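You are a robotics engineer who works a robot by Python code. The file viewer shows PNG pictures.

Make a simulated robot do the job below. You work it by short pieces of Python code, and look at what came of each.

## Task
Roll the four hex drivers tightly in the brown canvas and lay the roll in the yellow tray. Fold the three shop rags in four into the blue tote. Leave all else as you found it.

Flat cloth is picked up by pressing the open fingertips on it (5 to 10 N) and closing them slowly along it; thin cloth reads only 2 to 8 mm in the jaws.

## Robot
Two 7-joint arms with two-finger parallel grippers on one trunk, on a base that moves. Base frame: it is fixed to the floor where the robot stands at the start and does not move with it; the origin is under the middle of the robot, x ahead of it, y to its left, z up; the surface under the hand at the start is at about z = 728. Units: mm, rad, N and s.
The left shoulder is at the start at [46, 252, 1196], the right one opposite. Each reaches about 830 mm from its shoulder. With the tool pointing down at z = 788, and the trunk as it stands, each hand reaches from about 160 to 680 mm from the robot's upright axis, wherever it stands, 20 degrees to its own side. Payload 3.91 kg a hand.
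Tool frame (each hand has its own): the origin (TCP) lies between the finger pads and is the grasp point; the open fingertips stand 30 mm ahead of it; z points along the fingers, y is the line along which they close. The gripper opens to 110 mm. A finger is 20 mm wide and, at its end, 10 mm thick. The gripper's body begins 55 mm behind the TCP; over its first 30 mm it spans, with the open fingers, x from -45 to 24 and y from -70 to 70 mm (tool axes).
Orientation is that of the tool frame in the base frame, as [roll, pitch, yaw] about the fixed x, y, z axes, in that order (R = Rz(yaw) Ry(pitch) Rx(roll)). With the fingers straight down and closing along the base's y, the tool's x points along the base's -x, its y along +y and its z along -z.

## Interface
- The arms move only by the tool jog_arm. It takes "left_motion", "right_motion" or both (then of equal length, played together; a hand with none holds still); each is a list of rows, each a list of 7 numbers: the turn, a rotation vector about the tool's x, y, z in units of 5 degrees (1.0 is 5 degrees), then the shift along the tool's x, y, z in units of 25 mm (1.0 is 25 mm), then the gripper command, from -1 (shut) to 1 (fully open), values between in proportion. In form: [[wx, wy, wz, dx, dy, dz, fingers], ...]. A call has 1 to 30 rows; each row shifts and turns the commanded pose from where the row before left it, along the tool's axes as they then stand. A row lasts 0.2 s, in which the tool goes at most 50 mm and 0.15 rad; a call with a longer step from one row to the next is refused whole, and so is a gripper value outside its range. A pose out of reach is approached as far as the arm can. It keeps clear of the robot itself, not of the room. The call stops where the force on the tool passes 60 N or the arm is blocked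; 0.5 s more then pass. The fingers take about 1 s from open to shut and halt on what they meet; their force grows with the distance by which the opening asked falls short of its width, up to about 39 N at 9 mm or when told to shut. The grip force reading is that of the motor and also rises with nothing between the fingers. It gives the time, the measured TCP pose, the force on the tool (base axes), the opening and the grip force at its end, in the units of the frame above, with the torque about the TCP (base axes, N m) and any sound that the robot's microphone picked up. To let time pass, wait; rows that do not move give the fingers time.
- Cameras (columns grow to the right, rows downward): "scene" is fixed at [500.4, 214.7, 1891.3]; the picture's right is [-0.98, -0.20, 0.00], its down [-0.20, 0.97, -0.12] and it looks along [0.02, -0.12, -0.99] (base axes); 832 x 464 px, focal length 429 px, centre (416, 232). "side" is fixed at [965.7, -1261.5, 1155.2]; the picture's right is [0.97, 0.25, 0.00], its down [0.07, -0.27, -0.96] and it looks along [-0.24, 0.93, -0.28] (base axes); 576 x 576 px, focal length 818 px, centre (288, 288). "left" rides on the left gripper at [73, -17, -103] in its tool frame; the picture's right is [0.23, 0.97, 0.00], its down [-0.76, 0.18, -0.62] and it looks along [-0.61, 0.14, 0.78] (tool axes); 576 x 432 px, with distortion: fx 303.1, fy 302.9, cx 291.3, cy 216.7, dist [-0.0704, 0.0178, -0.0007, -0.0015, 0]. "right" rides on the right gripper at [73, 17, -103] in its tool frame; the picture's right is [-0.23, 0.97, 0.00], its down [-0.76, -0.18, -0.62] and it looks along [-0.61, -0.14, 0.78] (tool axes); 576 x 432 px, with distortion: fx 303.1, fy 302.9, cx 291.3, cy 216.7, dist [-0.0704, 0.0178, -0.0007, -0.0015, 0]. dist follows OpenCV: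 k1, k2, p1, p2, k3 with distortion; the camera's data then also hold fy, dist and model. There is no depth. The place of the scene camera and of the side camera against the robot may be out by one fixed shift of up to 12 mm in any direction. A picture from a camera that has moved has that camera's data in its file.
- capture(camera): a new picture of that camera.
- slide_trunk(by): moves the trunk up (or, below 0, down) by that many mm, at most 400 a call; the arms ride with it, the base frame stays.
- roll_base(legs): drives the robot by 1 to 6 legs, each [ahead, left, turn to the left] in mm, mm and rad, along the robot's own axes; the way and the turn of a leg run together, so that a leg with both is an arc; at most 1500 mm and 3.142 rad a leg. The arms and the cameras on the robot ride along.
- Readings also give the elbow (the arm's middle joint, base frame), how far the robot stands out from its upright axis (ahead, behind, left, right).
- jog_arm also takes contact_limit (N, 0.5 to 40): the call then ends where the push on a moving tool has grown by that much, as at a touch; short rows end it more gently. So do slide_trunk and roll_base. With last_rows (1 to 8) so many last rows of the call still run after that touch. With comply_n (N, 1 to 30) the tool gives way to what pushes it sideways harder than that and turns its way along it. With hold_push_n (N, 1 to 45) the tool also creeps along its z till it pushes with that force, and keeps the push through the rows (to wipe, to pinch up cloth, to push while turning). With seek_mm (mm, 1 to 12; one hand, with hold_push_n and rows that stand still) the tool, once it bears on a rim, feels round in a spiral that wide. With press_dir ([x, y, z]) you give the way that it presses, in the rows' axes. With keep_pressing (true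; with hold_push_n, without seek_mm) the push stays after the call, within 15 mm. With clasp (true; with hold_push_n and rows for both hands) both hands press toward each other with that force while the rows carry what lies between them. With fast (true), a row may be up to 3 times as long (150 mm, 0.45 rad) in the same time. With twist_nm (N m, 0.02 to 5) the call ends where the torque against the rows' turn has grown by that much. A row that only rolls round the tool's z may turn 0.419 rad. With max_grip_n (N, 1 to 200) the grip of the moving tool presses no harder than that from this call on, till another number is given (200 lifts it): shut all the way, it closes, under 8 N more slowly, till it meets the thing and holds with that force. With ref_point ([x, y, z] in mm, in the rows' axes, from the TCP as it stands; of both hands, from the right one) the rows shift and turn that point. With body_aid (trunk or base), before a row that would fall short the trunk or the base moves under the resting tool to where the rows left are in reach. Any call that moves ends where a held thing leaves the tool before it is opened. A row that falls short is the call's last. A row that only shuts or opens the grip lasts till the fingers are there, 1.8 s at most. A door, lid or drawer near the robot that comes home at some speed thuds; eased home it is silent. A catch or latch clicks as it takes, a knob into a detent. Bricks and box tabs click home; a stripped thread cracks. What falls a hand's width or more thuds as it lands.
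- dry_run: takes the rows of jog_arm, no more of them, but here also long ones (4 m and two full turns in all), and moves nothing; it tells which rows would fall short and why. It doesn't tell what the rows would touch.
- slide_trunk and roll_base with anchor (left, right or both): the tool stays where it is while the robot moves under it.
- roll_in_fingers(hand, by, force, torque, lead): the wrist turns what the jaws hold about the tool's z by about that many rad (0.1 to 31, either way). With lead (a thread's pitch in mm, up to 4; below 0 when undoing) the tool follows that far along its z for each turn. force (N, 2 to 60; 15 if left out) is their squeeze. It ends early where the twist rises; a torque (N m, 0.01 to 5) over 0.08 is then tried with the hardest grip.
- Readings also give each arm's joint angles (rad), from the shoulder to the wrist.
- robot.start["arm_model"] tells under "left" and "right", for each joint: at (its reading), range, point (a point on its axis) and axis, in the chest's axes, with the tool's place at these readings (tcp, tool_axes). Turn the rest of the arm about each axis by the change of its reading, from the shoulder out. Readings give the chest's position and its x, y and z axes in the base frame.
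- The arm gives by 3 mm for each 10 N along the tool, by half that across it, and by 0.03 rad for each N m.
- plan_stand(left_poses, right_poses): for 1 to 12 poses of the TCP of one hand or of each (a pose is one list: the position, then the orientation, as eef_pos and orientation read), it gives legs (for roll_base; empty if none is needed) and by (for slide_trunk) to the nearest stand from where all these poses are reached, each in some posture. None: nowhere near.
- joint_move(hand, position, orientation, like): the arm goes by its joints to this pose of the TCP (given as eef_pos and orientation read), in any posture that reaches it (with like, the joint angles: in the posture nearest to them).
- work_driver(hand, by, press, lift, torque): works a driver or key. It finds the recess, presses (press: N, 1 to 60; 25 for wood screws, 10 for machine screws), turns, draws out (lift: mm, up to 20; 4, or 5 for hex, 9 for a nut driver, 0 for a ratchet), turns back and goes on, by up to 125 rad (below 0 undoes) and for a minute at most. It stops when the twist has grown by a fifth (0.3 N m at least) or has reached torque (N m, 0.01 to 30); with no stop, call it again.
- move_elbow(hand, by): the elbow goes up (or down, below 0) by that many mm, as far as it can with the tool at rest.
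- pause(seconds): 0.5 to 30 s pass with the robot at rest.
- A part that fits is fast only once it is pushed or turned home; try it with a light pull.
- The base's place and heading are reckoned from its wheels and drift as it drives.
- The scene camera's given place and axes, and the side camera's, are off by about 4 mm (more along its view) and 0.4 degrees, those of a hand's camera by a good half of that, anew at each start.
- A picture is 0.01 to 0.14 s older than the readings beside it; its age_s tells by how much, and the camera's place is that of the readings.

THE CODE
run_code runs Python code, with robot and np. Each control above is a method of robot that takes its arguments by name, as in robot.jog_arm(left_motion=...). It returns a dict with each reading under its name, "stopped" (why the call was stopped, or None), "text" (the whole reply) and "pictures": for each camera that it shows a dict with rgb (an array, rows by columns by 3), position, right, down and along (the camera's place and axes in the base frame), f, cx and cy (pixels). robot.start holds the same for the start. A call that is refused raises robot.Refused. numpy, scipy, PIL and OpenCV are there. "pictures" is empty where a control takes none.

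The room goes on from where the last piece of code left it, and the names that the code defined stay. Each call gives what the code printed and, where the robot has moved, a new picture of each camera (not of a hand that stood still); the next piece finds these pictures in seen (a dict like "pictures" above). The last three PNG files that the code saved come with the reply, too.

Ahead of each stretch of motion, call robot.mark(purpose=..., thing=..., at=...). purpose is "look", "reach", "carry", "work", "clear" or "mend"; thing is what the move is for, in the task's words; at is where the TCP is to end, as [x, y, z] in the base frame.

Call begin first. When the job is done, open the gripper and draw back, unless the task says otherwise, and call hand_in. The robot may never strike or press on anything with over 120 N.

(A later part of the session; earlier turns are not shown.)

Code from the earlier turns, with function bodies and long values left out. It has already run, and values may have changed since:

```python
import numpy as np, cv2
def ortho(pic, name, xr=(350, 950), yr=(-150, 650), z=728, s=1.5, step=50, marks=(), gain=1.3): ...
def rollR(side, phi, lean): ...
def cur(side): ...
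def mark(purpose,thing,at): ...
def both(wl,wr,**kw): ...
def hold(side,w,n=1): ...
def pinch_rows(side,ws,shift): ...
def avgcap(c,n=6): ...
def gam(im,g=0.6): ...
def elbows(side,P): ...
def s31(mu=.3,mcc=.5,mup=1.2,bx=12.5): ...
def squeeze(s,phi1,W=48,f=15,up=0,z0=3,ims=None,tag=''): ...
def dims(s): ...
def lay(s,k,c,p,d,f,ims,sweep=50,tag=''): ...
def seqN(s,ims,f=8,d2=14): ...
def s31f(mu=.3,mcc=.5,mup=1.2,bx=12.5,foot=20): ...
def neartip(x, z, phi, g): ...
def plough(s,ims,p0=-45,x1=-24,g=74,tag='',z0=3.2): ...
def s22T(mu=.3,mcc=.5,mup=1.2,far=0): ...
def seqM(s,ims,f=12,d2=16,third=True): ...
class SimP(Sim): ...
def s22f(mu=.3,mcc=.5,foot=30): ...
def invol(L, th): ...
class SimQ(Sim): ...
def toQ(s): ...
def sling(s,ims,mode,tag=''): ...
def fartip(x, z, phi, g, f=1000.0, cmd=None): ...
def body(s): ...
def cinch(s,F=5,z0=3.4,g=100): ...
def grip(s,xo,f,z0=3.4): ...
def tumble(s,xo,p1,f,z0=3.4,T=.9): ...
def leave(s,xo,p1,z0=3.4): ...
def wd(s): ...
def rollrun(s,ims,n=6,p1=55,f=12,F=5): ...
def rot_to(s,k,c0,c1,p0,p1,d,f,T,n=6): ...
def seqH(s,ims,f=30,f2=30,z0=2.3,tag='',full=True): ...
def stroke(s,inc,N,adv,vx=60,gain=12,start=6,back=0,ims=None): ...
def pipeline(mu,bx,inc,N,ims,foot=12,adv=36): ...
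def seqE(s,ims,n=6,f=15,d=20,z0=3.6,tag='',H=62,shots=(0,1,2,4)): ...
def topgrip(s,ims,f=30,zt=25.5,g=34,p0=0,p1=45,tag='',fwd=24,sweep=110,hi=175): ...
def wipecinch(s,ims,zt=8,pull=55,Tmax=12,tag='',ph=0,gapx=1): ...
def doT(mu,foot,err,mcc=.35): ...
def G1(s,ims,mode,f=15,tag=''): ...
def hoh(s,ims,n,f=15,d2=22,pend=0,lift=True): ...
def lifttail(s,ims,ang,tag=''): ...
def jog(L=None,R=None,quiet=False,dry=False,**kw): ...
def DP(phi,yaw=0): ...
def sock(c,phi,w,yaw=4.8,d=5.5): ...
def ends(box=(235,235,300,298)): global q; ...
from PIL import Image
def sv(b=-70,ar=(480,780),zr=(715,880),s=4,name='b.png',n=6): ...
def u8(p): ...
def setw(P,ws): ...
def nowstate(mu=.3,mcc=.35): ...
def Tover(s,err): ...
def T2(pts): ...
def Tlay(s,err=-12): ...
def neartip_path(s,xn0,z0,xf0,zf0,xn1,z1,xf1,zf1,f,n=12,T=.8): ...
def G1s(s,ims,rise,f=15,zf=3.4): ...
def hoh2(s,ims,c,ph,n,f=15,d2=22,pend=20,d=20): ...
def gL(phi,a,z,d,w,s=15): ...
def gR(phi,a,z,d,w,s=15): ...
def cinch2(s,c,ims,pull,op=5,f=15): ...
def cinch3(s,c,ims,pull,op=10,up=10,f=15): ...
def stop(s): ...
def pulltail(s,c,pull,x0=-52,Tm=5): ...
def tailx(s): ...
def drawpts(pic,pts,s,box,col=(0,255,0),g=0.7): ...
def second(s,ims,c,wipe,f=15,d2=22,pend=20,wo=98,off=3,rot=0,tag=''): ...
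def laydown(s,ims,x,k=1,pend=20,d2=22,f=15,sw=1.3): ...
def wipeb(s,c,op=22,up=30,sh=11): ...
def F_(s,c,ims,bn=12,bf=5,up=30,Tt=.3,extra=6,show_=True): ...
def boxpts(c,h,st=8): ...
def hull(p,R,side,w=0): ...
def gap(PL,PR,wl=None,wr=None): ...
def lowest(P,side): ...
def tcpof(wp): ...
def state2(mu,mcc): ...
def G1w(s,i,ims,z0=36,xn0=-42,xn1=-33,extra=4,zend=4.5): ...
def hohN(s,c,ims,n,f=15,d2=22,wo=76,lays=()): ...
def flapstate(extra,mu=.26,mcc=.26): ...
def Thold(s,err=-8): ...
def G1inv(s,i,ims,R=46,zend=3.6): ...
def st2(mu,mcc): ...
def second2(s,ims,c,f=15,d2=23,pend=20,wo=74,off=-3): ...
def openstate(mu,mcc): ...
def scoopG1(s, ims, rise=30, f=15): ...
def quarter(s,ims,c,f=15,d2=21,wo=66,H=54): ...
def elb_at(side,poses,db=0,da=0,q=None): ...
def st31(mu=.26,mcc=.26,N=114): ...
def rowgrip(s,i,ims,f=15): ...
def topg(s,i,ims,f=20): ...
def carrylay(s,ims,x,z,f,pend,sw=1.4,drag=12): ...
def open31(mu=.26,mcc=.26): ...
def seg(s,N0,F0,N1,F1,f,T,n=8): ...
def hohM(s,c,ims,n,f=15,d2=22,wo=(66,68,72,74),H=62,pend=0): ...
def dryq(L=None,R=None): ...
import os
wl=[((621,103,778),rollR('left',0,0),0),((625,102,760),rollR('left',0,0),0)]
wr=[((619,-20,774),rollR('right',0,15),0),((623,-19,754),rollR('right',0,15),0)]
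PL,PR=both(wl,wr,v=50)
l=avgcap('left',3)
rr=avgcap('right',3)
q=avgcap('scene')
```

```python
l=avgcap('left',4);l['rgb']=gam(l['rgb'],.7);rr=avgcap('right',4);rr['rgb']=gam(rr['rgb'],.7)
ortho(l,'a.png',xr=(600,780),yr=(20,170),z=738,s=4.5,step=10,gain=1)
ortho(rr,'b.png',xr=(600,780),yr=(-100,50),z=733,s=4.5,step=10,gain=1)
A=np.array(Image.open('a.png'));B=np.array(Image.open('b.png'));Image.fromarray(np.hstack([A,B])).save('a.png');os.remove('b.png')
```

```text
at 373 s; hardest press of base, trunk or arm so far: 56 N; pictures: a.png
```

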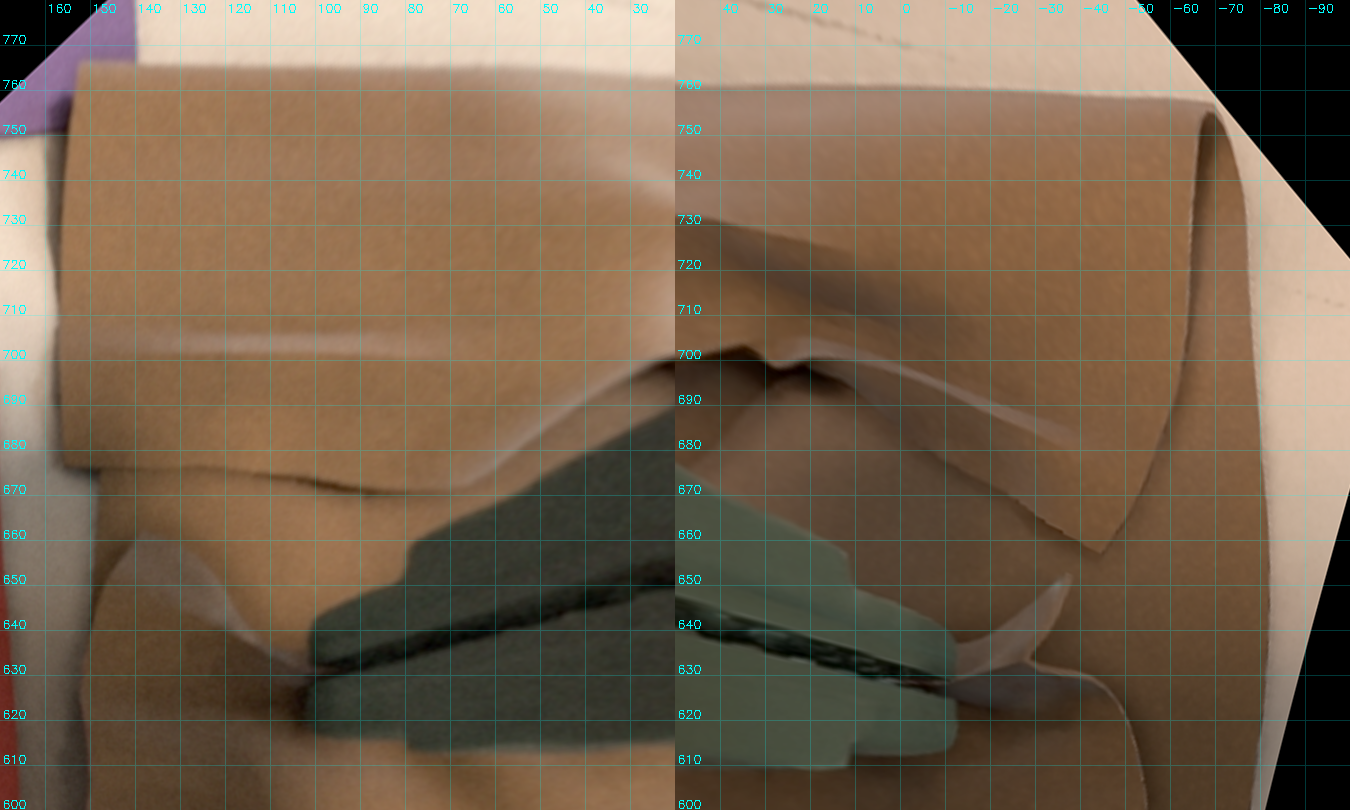

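```python
RLt=rollR('left',0,0);RRt=rollR('right',0,21)
wl=[((632,103,762),RLt,22),((640,105,788),RLt,26),((690,118,775),RLt,26),((697,122,745),RLt,26)]
wr=[((629,-20,757),rollR('right',0,15),22),((636,-22,782),rollR('right',0,17),26),((677,-32,768),RRt,26),((683,-35,741),RRt,26)]
PL,PR=both(wl,wr,v=90,blend=12)
print(len(PL),gap(PL,PR));print(dryq(PL,PR));print(elb_at('right',PR[-2:]));print(elb_at('left',PL[-2:]))
print([round(x[2]) for x in PL]);print(np.array([x[0] for x in PL]).round())
```

```text
8 [ 57.  61.  68.  77.  87.  95.  99. 101.]
every row is in reach
[[ 473.   -334.   1012.      0.      1.26   -0.25   -1.11    0.73    0.95   -1.18   -0.76]
 [ 472.   -329.   1013.      0.      1.26   -0.26   -1.11    0.69    0.96   -1.16   -0.78]]
[[ 416.    249.   1005.      0.      1.1     0.66   -0.91    1.37    0.95   -1.52   -1.06]
 [ 417.    246.   1003.      0.      1.1     0.65   -0.91    1.34    0.95   -1.5    -1.07]]
[22, 25, 26, 26, 26, 26, 26, 26]
[[631. 103. 795.]
 [637. 104. 809.]
 [648. 107. 816.]
 [663. 111. 812.]
 [679. 115. 808.]
 [691. 119. 799.]
 [695. 121. 783.]
 [697. 122. 775.]]
at 373 s; hardest press of base, trunk or arm so far: 56 N; pictures: scene, side
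```

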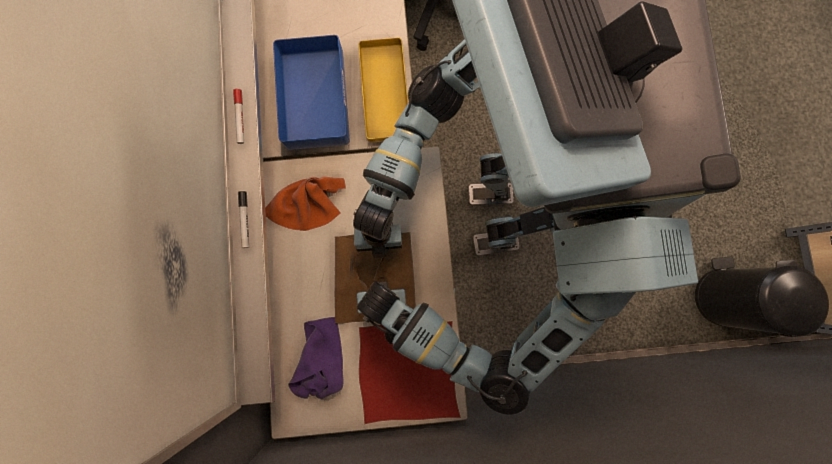

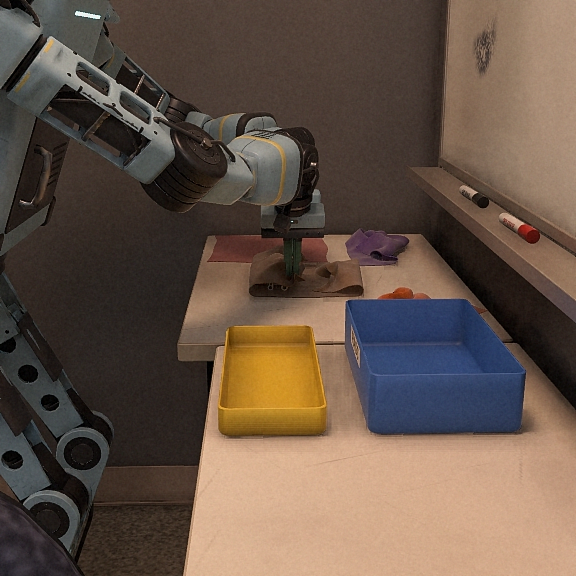

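```python
mark('clear','brown canvas',(631,103,791))
pL,_=cur('left');pR,RRc=cur('right')
oL=[(pL+np.array([3,0,0]),RLt,20),(pL+np.array([6,0,1]),RLt,20)];oR=[(pR+np.array([3,0,0]),RRc,20),(pR+np.array([6,0,1]),RRc,20)]
r=jog(L=oL,R=oR,quiet=True)
mark('reach','brown canvas',(697,122,763))
wl=[((636,104,790),RLt,26),((690,118,778),RLt,26),((697,122,748),RLt,26)]
wr=[((632,-22,784),rollR('right',0,17),26),((677,-32,772),RRt,26),((683,-35,744),RRt,26)]
PL,PR=both(wl,wr,v=90,blend=12)
r=jog(L=setw(PL,26),R=setw(PR,26))
l=avgcap('left',4);l['rgb']=gam(l['rgb'],.7);rr=avgcap('right',4);rr['rgb']=gam(rr['rgb'],.7)
Image.fromarray(np.hstack([l['rgb'],rr['rgb']])).resize((1728,648),Image.LANCZOS).save('c.png')
sv(-30,(440,800),(715,860),4,'b.png')
q=avgcap('scene');q['rgb']=gam(q['rgb'],0.8);_=ortho(q,'a.png',xr=(480,790),yr=(-120,200),z=745,s=2.5,step=20,gain=1)
```

```text
t 376.5 stopped: None
  left tip [697.6 121.6 748. ] z [ 0.  0. -1.] w 26.0 gf 0.1 F [ 0.4  0.6 -0.2] elb [ 417.  246. 1003.] q [ 1.1   0.65 -0.9   1.35  0.94 -1.51 -1.07]
  right tip [683.9 -36.1 743.4] z [-0.    0.36 -0.93] w 26.0 gf 0.1 F [0.  0.7 0.3] elb [ 472. -330. 1013.] q [ 1.26 -0.26 -1.1   0.7   0.95 -1.17 -0.79]
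at 376 s; hardest press of base, trunk or arm so far: 56 N; pictures: scene, right, left, side, c.png, b.png, a.png
```

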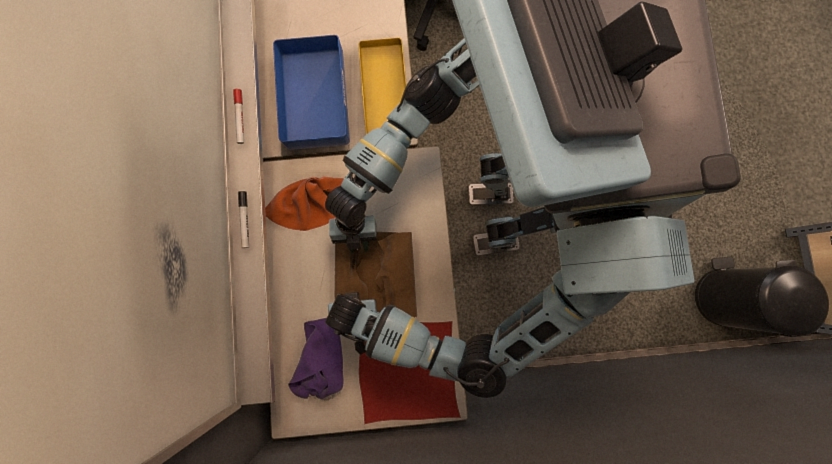

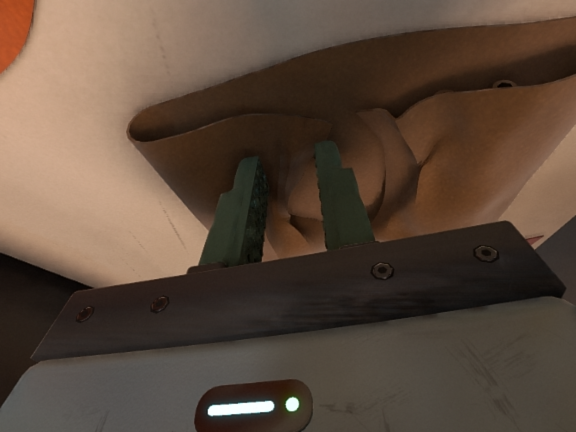

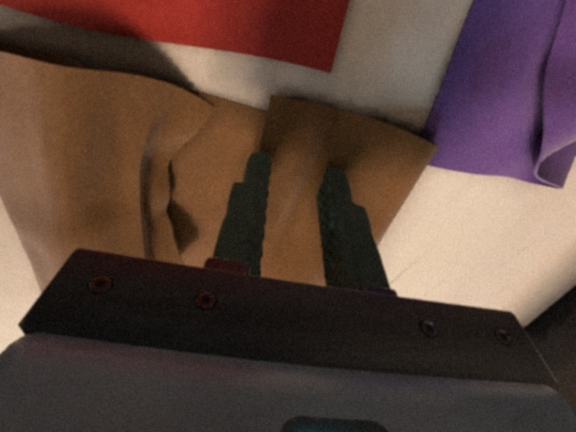

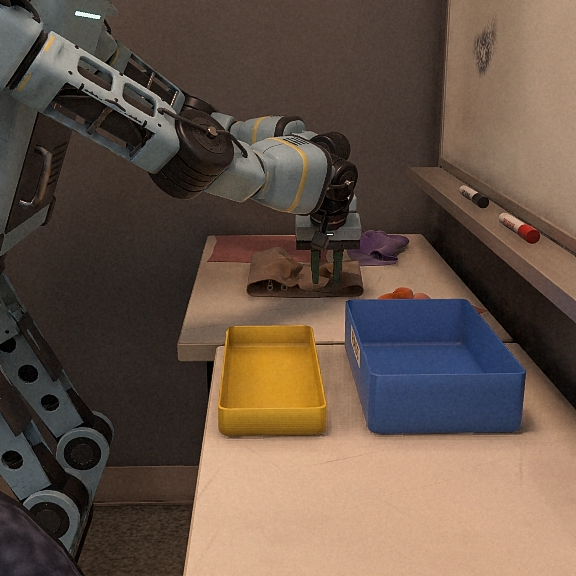

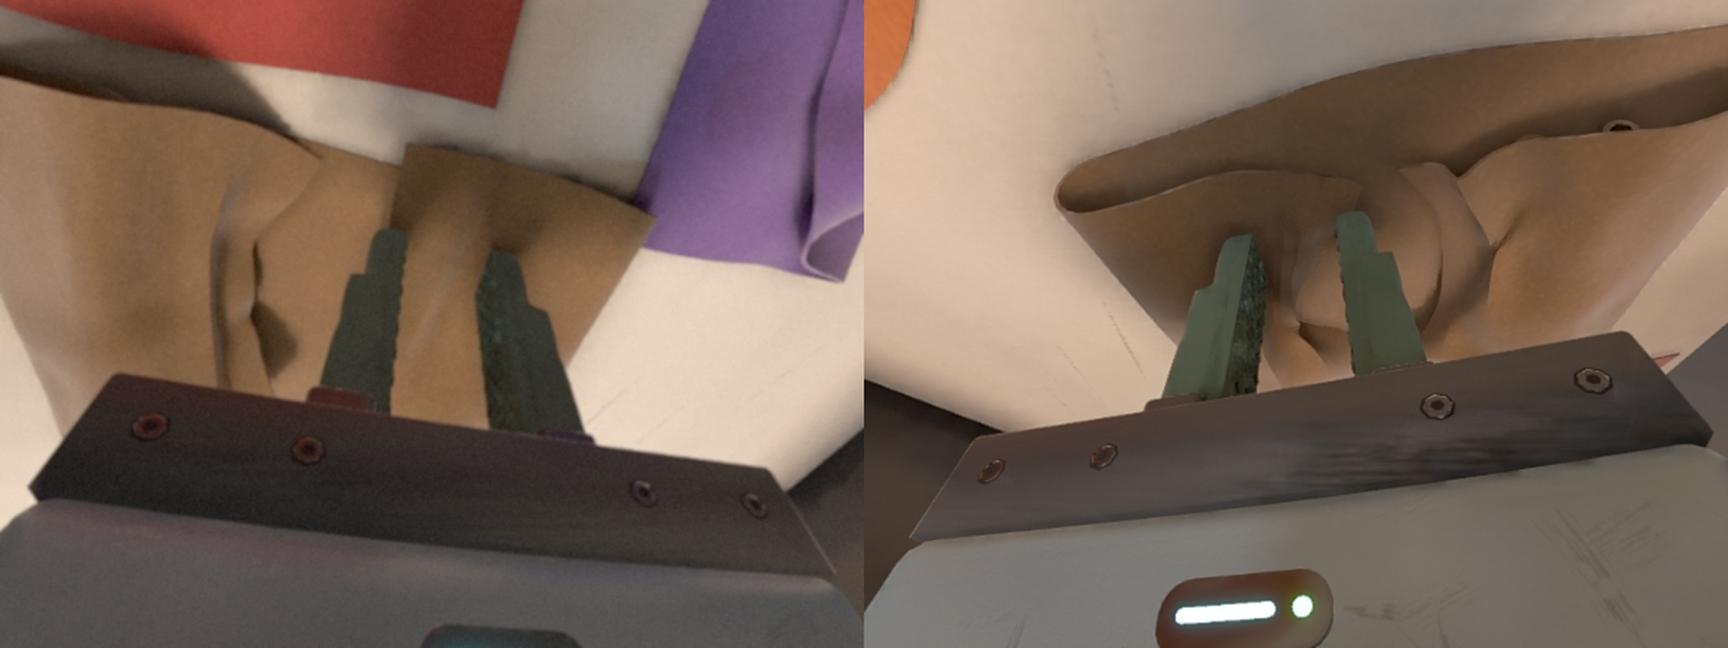

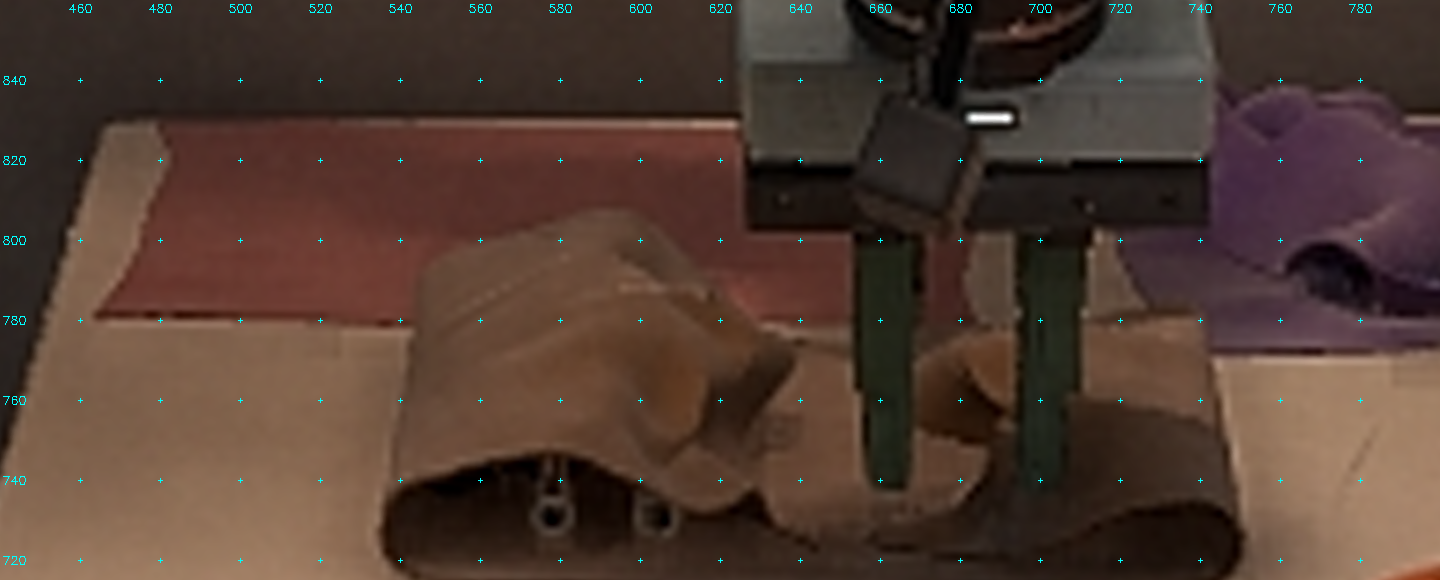

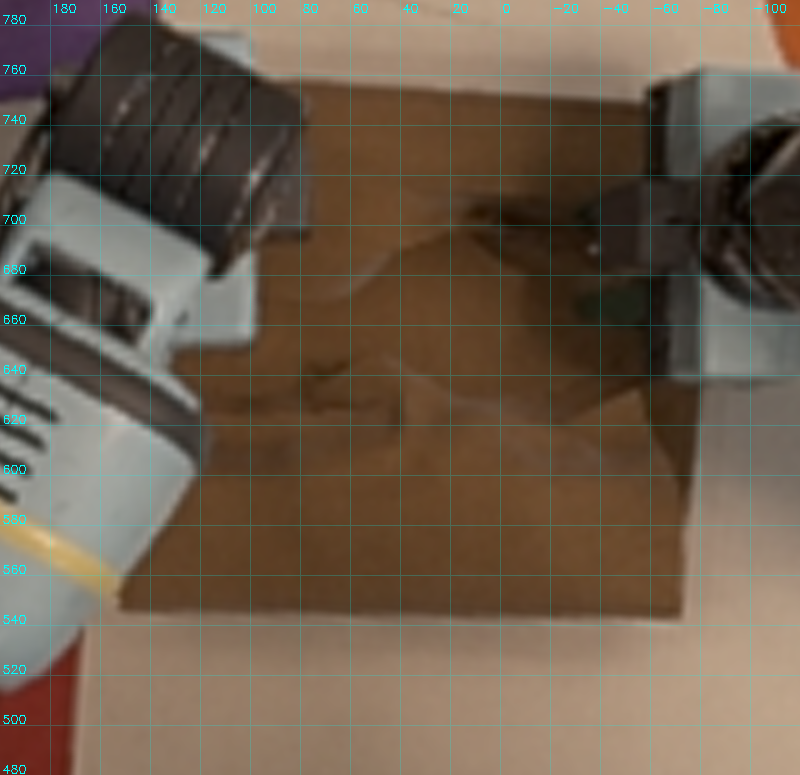

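```python
mark('work','brown canvas',(698,122,763))
PL,PR=both([((698,122,738),RLt,26)],[((686,-35,736),RRt,26)],v=50)
r=jog(L=setw(PL,26),R=setw(PR,26),quiet=True)
r=jog(L=pinch_rows('left',[26,26,26,22,18,14,0,0],0),R=pinch_rows('right',[26,26,26,22,18,14,0,0],0),hold_push_n=7)
l=avgcap('left',3);rr=avgcap('right',3)
Image.fromarray(np.hstack([gam(l['rgb'],.7),gam(rr['rgb'],.7)])).resize((1728,648),Image.LANCZOS).save('c.png')
```

```text
t 389.0 stopped: None
  left tip [698.2 121.8 733.7] z [ 0.01 -0.   -1.  ] w 2.1 gf 39.7 F [0.5 0.5 6.7] elb [418. 241. 999.] q [ 1.09  0.63 -0.91  1.31  0.93 -1.48 -1.1 ]
  right tip [685.  -29.5 730.3] z [-0.    0.36 -0.93] w 4.7 gf 4.9 F [-2.2  0.4  7.5] elb [ 468. -309. 1022.] q [ 1.28 -0.33 -1.08  0.54  0.96 -1.11 -0.86]
at 389 s; hardest press of base, trunk or arm so far: 56 N; pictures: scene, right, left, side, c.png
```

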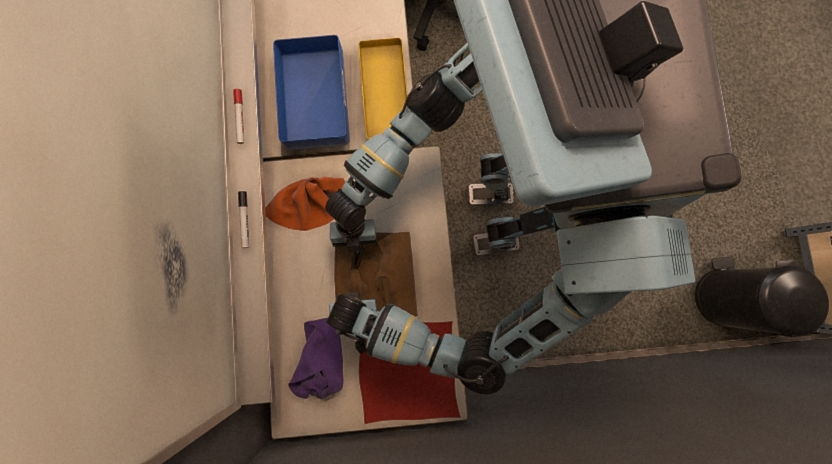

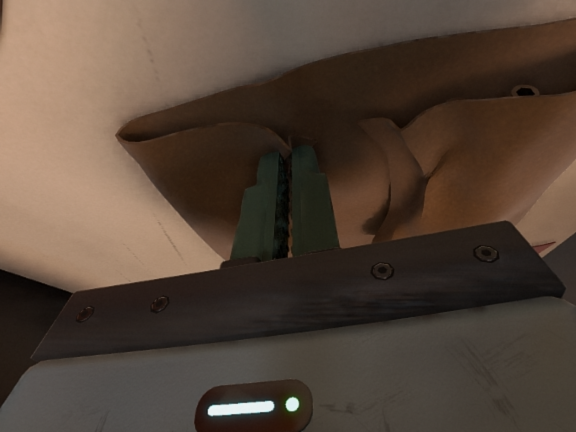

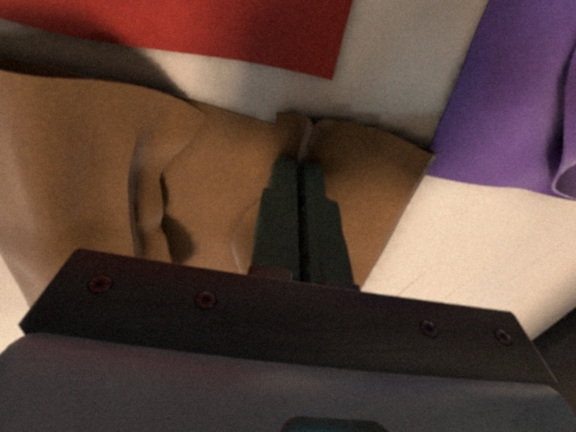

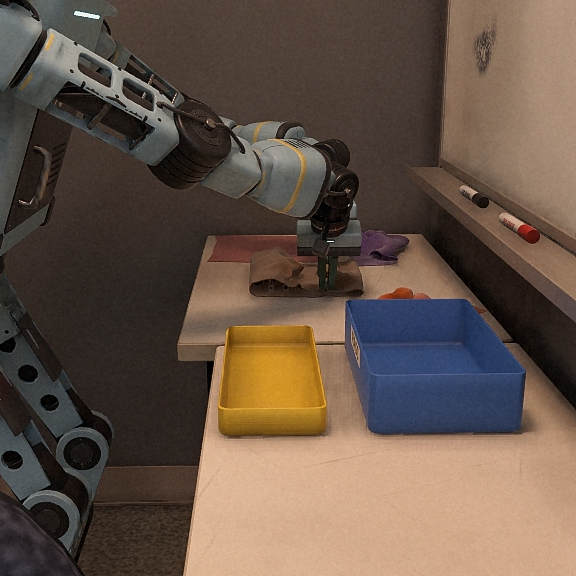

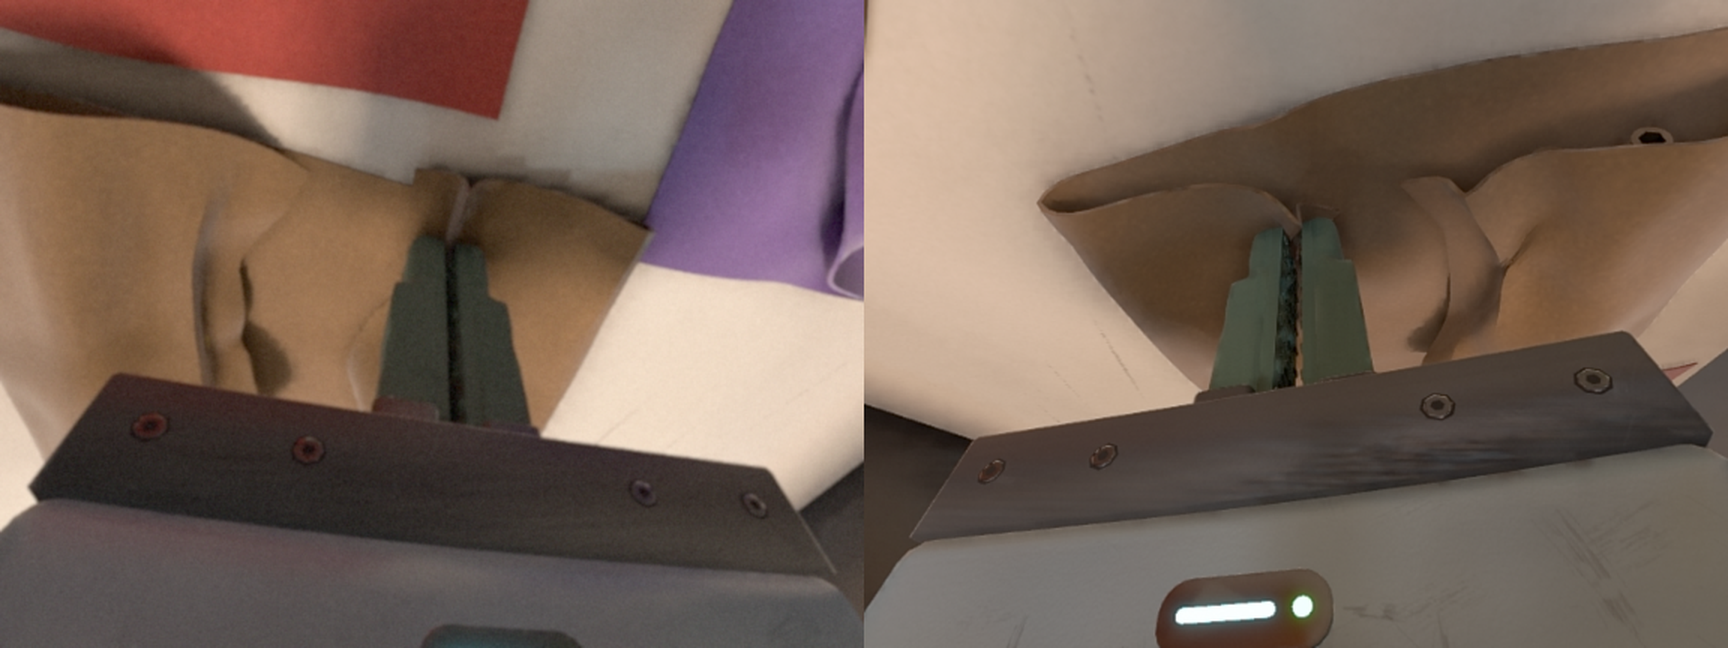

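```python
mark('work','brown canvas',(686,123,815))
wl=[((696,122,760),RLt,0),((688,123,788),RLt,0)]
wr=[((685,-32,757),RRt,0),((678,-36,785),rollR('right',0,19),0)]
PL,PR=both(wl,wr,v=60)
r=jog(L=hold('left',0,1)+PL,R=hold('right',0,1)+PR,max_grip_n=200)
l=avgcap('left',3);rr=avgcap('right',3)
Image.fromarray(np.hstack([gam(l['rgb'],.7),gam(rr['rgb'],.7)])).resize((1728,648),Image.LANCZOS).save('c.png')
sv(-30,(440,800),(715,860),4,'b.png')
```

```text
t 390.9 stopped: None
  left tip [688.  123.5 784.1] z [-0.01 -0.01 -1.  ] w 2.1 gf 38.4 F [ 0.6  0.7 -0.1] elb [ 412.  261. 1013.] q [ 1.11  0.7  -0.87  1.47  0.98 -1.6  -1.03]
  right tip [678.3 -37.  781.3] z [ 0.01  0.33 -0.95] w 2.1 gf 39.4 F [-0.4  0.8  0.5] elb [ 479. -344. 1014.] q [ 1.28 -0.21 -1.1   0.88  0.91 -1.29 -0.66]
at 391 s; hardest press of base, trunk or arm so far: 56 N; pictures: scene, right, left, side, c.png, b.png
```

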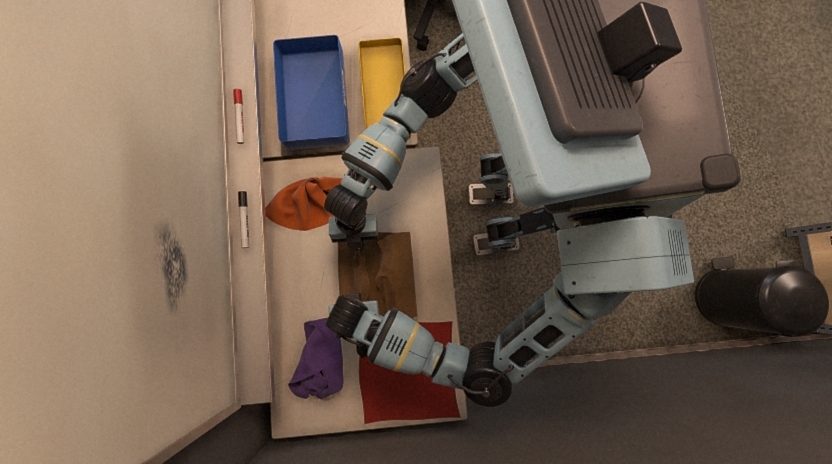

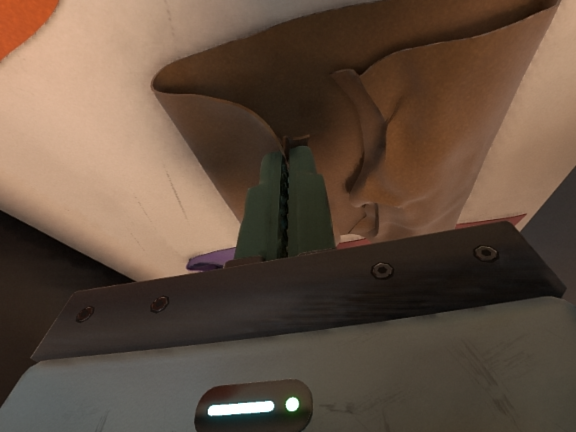

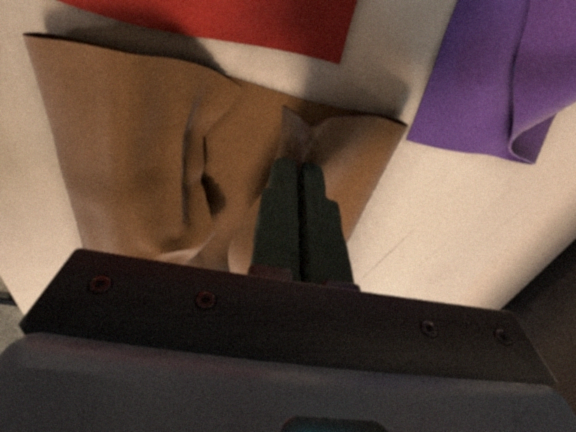

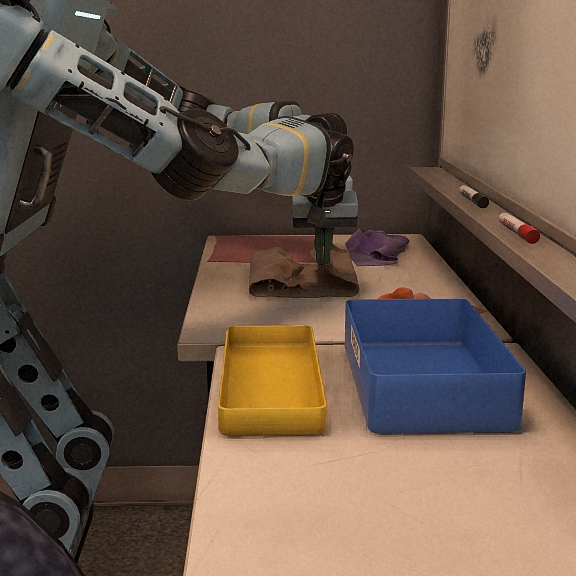

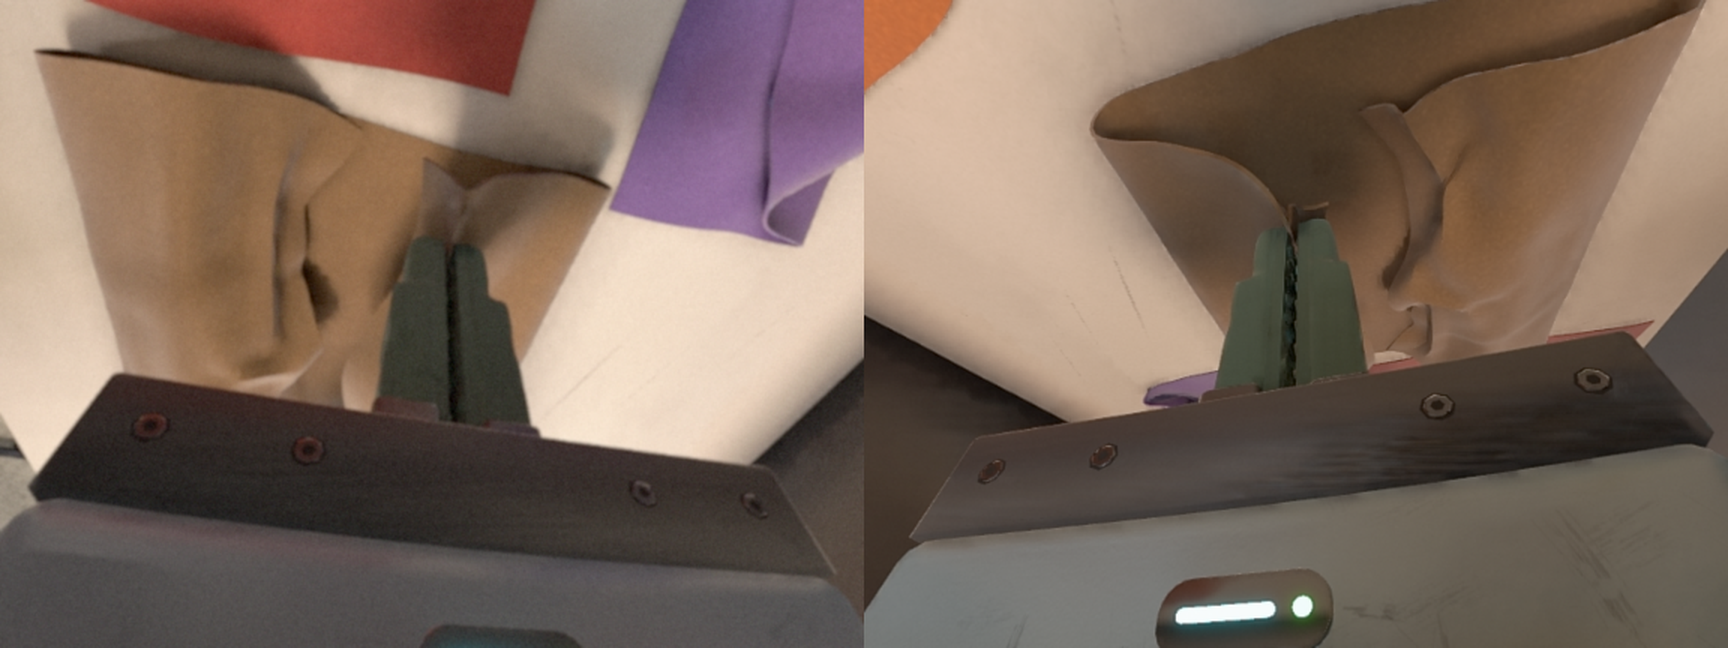

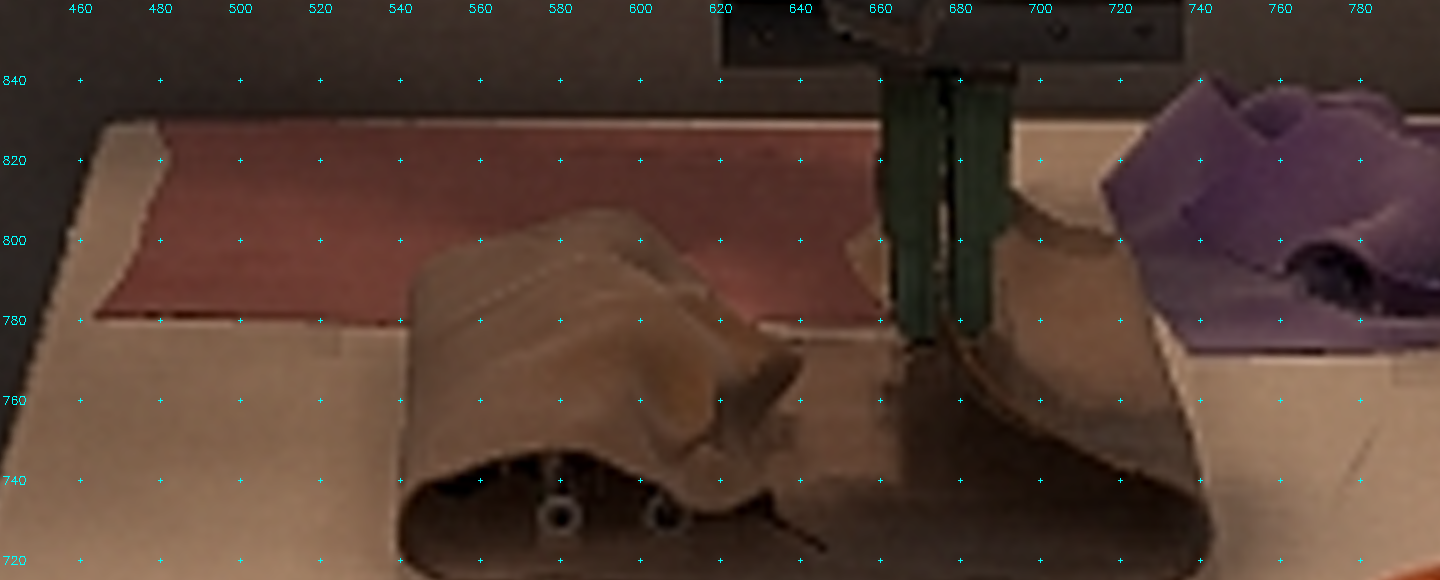

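```python
mark('work','brown canvas',(635,122,940))
wl=[((668,123,855),RLt,0),((636,122,910),RLt,0)]
wr=[((663,-48,852),rollR('right',0,17),0),((633,-55,906),rollR('right',0,15),0)]
PL,PR=both(wl,wr,v=90)
r=jog(L=PL,R=PR)
l=avgcap('left',3);rr=avgcap('right',3)
Image.fromarray(np.hstack([gam(l['rgb'],.7),gam(rr['rgb'],.7)])).resize((1728,648),Image.LANCZOS).save('c.png')
sv(-60,(460,780),(715,940),4,'b.png')
```

```text
t 393.4 stopped: None
  left tip [635.3 119.5 909.6] z [-0. -0. -1.] w 2.1 gf 38.6 F [ 0.4 -4.6 -0.3] elb [ 400.  308. 1063.] q [ 1.22  0.89 -0.83  1.86  1.2  -1.82 -0.81]
  right tip [633.3 -53.  905.8] z [-0.    0.26 -0.97] w 2.1 gf 39.4 F [-0.   6.  -0.2] elb [ 502. -376. 1035.] q [ 1.37 -0.12 -1.07  1.34  0.96 -1.66 -0.37]
at 394 s; hardest press of base, trunk or arm so far: 56 N; pictures: scene, right, left, side, c.png, b.png
```

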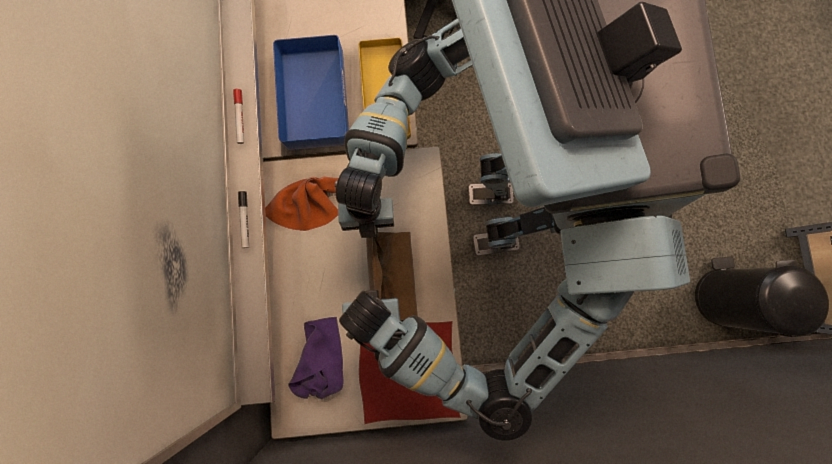

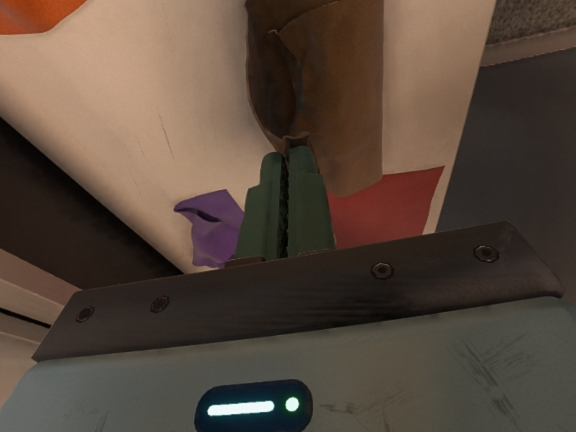

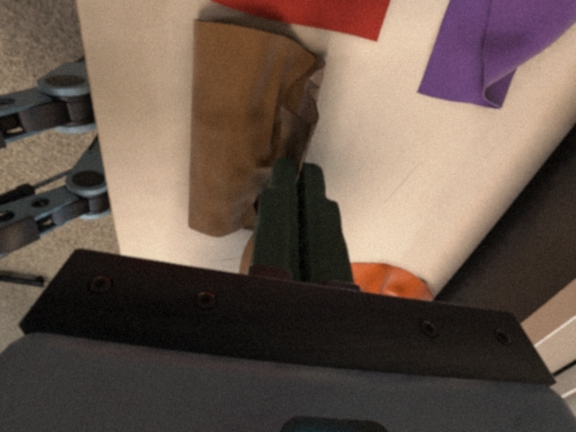

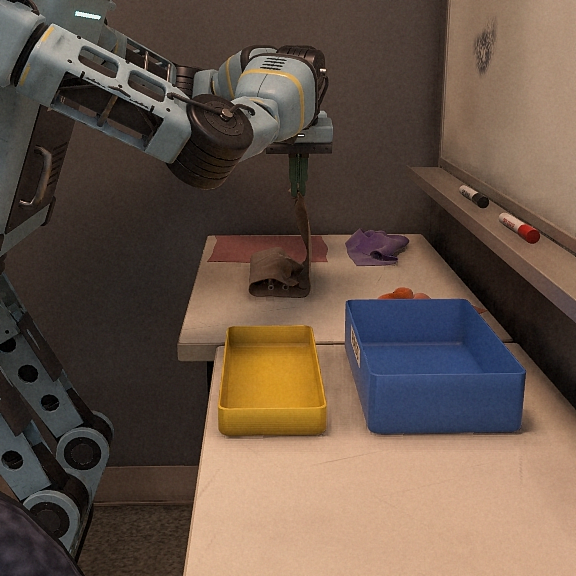

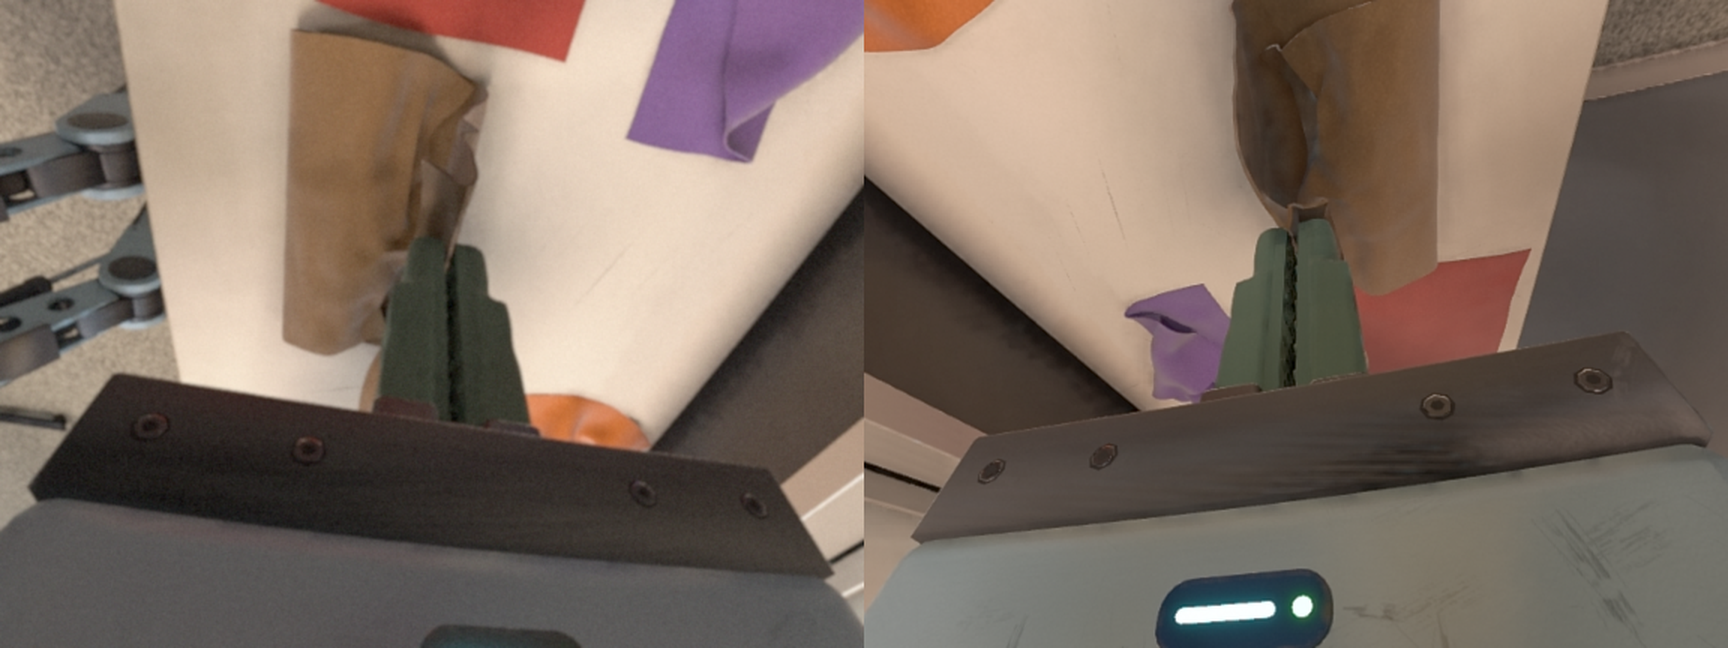

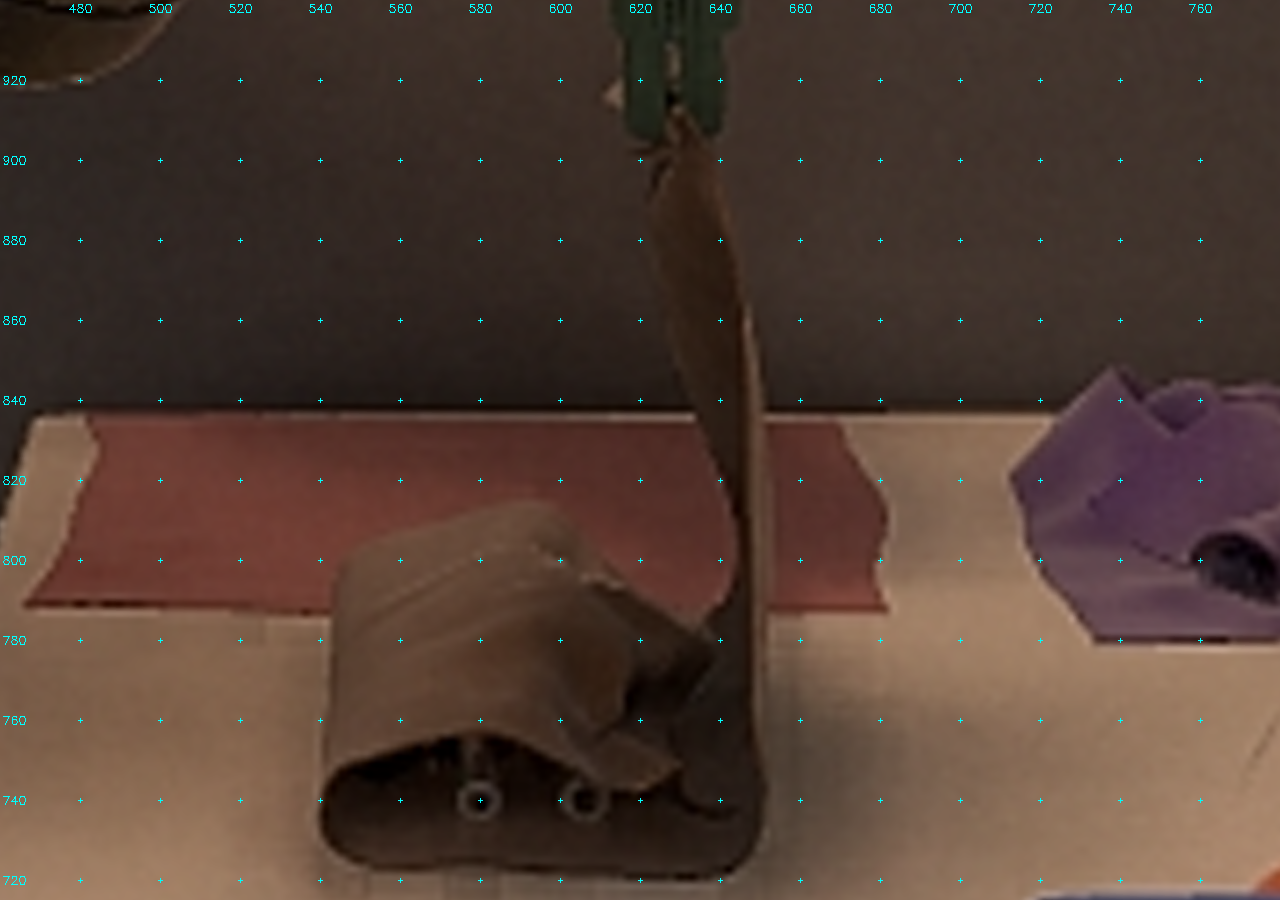

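```python
def T3(pts,bl=117.5,br=-51.):
    wl=[(np.array([a+3.2,bl,z+3.8]),rollR('left',ph,0),0) for a,z,ph in pts]
    wr=[(np.array([a+0.8,br,z]),rollR('right',ph*0.5,15),0) for a,z,ph in pts]
    return wl,wr
pts=[(612,928,0),(570,925,3),(528,906,8),(490,877,12)]
pts2=[(464,835,16),(455,790,20),(464,745,20)]
wl,wr=T3(pts+pts2);PL,PR=both(wl,wr,v=90)
print(len(PL));print(elbows('left',PL)[:,1].round());print(dryq(PL,PR));print(gap(PL,PR))
```

```text
19
[310. 315. 320. 326. 330. 334. 338. 341. 344. 346. 347. 347. 346. 344. 341. 336. 332. 328. 325.]
every row is in reach
[105. 103. 102. 102. 102. 102. 102. 102. 102. 102. 102. 102. 102. 102. 102. 102. 102. 102. 102.]
at 394 s; hardest press of base, trunk or arm so far: 56 N; pictures: scene, side
```

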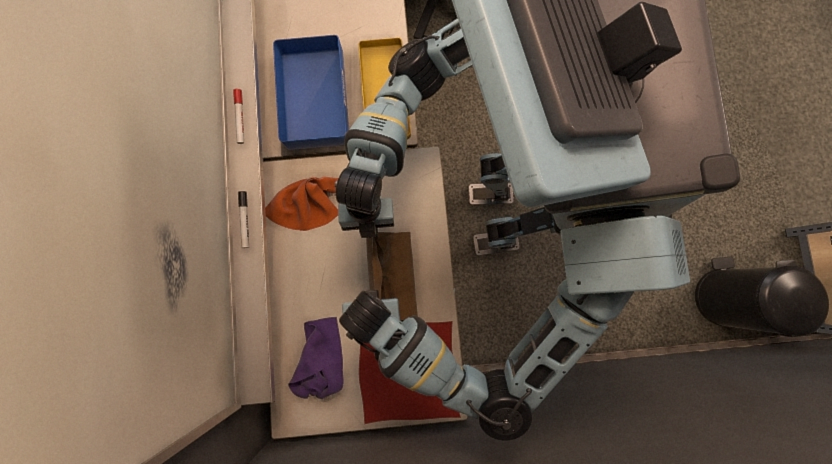

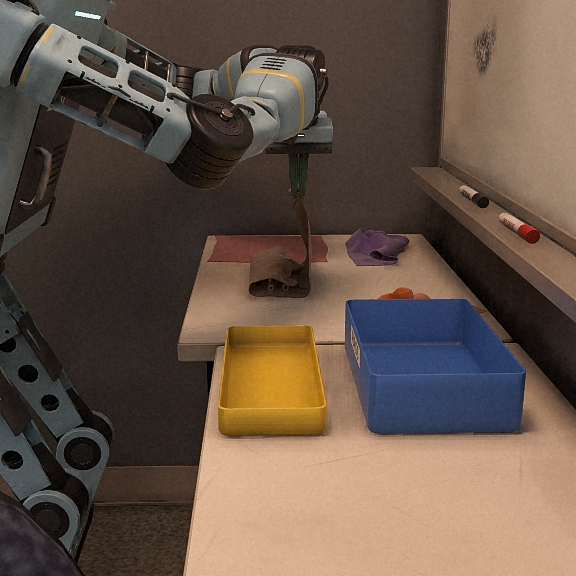

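```python
mark('work','brown canvas',(530,117,938))
wl,wr=T3(pts[:3]);PL,PR=both(wl,wr,v=80)
r=jog(L=PL,R=PR)
sv(-60,(440,700),(715,930),4.5,'b.png')
q=avgcap('scene');q['rgb']=gam(q['rgb'],0.8);_=ortho(q,'a.png',xr=(480,700),yr=(-120,200),z=745,s=2.5,step=20,gain=1)
```

```text
t 396.0 stopped: None
  left tip [532.  119.1 908.9] z [-0.14  0.01 -0.99] w 2.1 gf 39.2 F [ 0.3 -1.2 -0.4] elb [ 357.  347. 1092.] q [ 1.2   1.09 -0.95  2.15  1.4  -1.8  -0.61]
  right tip [528.9 -51.4 906.1] z [-0.06  0.26 -0.96] w 2.1 gf 38.7 F [-0.1  2.7  0.2] elb [ 487. -391. 1008.] q [ 1.28 -0.06 -1.16  1.68  1.01 -1.74 -0.07]
Traceback (most recent call last):
  File "code214", line 5, in <module>
    sv(-60,(440,700),(715,930),4.5,'b.png')
    ~~^^^^^^^^^^^^^^^^^^^^^^^^^^^^^^^^^^^^^
  File "code140", line 6, in sv
    ps=avgcap('side',n); ps['rgb']=np.clip(ps['rgb'],0,255).astype(np.uint8); orthob(ps,name,b,ar=ar,zr=zr,s=s)
                                                                              ~~~~~~^^^^^^^^^^^^^^^^^^^^^^^^^^^
  File "code59", line 11, in orthob
    cv2.putText(im,str(a),((a-ar[0])*s-12,12),0,.4,(0,255,255),1)
    ~~~~~~~~~~~^^^^^^^^^^^^^^^^^^^^^^^^^^^^^^^^^^^^^^^^^^^^^^^^^^
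cv2.error: OpenCV(4.12.0) :-1: error: (-5:Bad argument) in function 'putText'
> Overload resolution failed:
>  - Can't parse 'org'. Sequence item with index 0 has a wrong type
>  - Can't parse 'org'. Sequence item with index 0 has a wrong type
at 396 s; hardest press of base, trunk or arm so far: 56 N; pictures: scene, right, left, side
```

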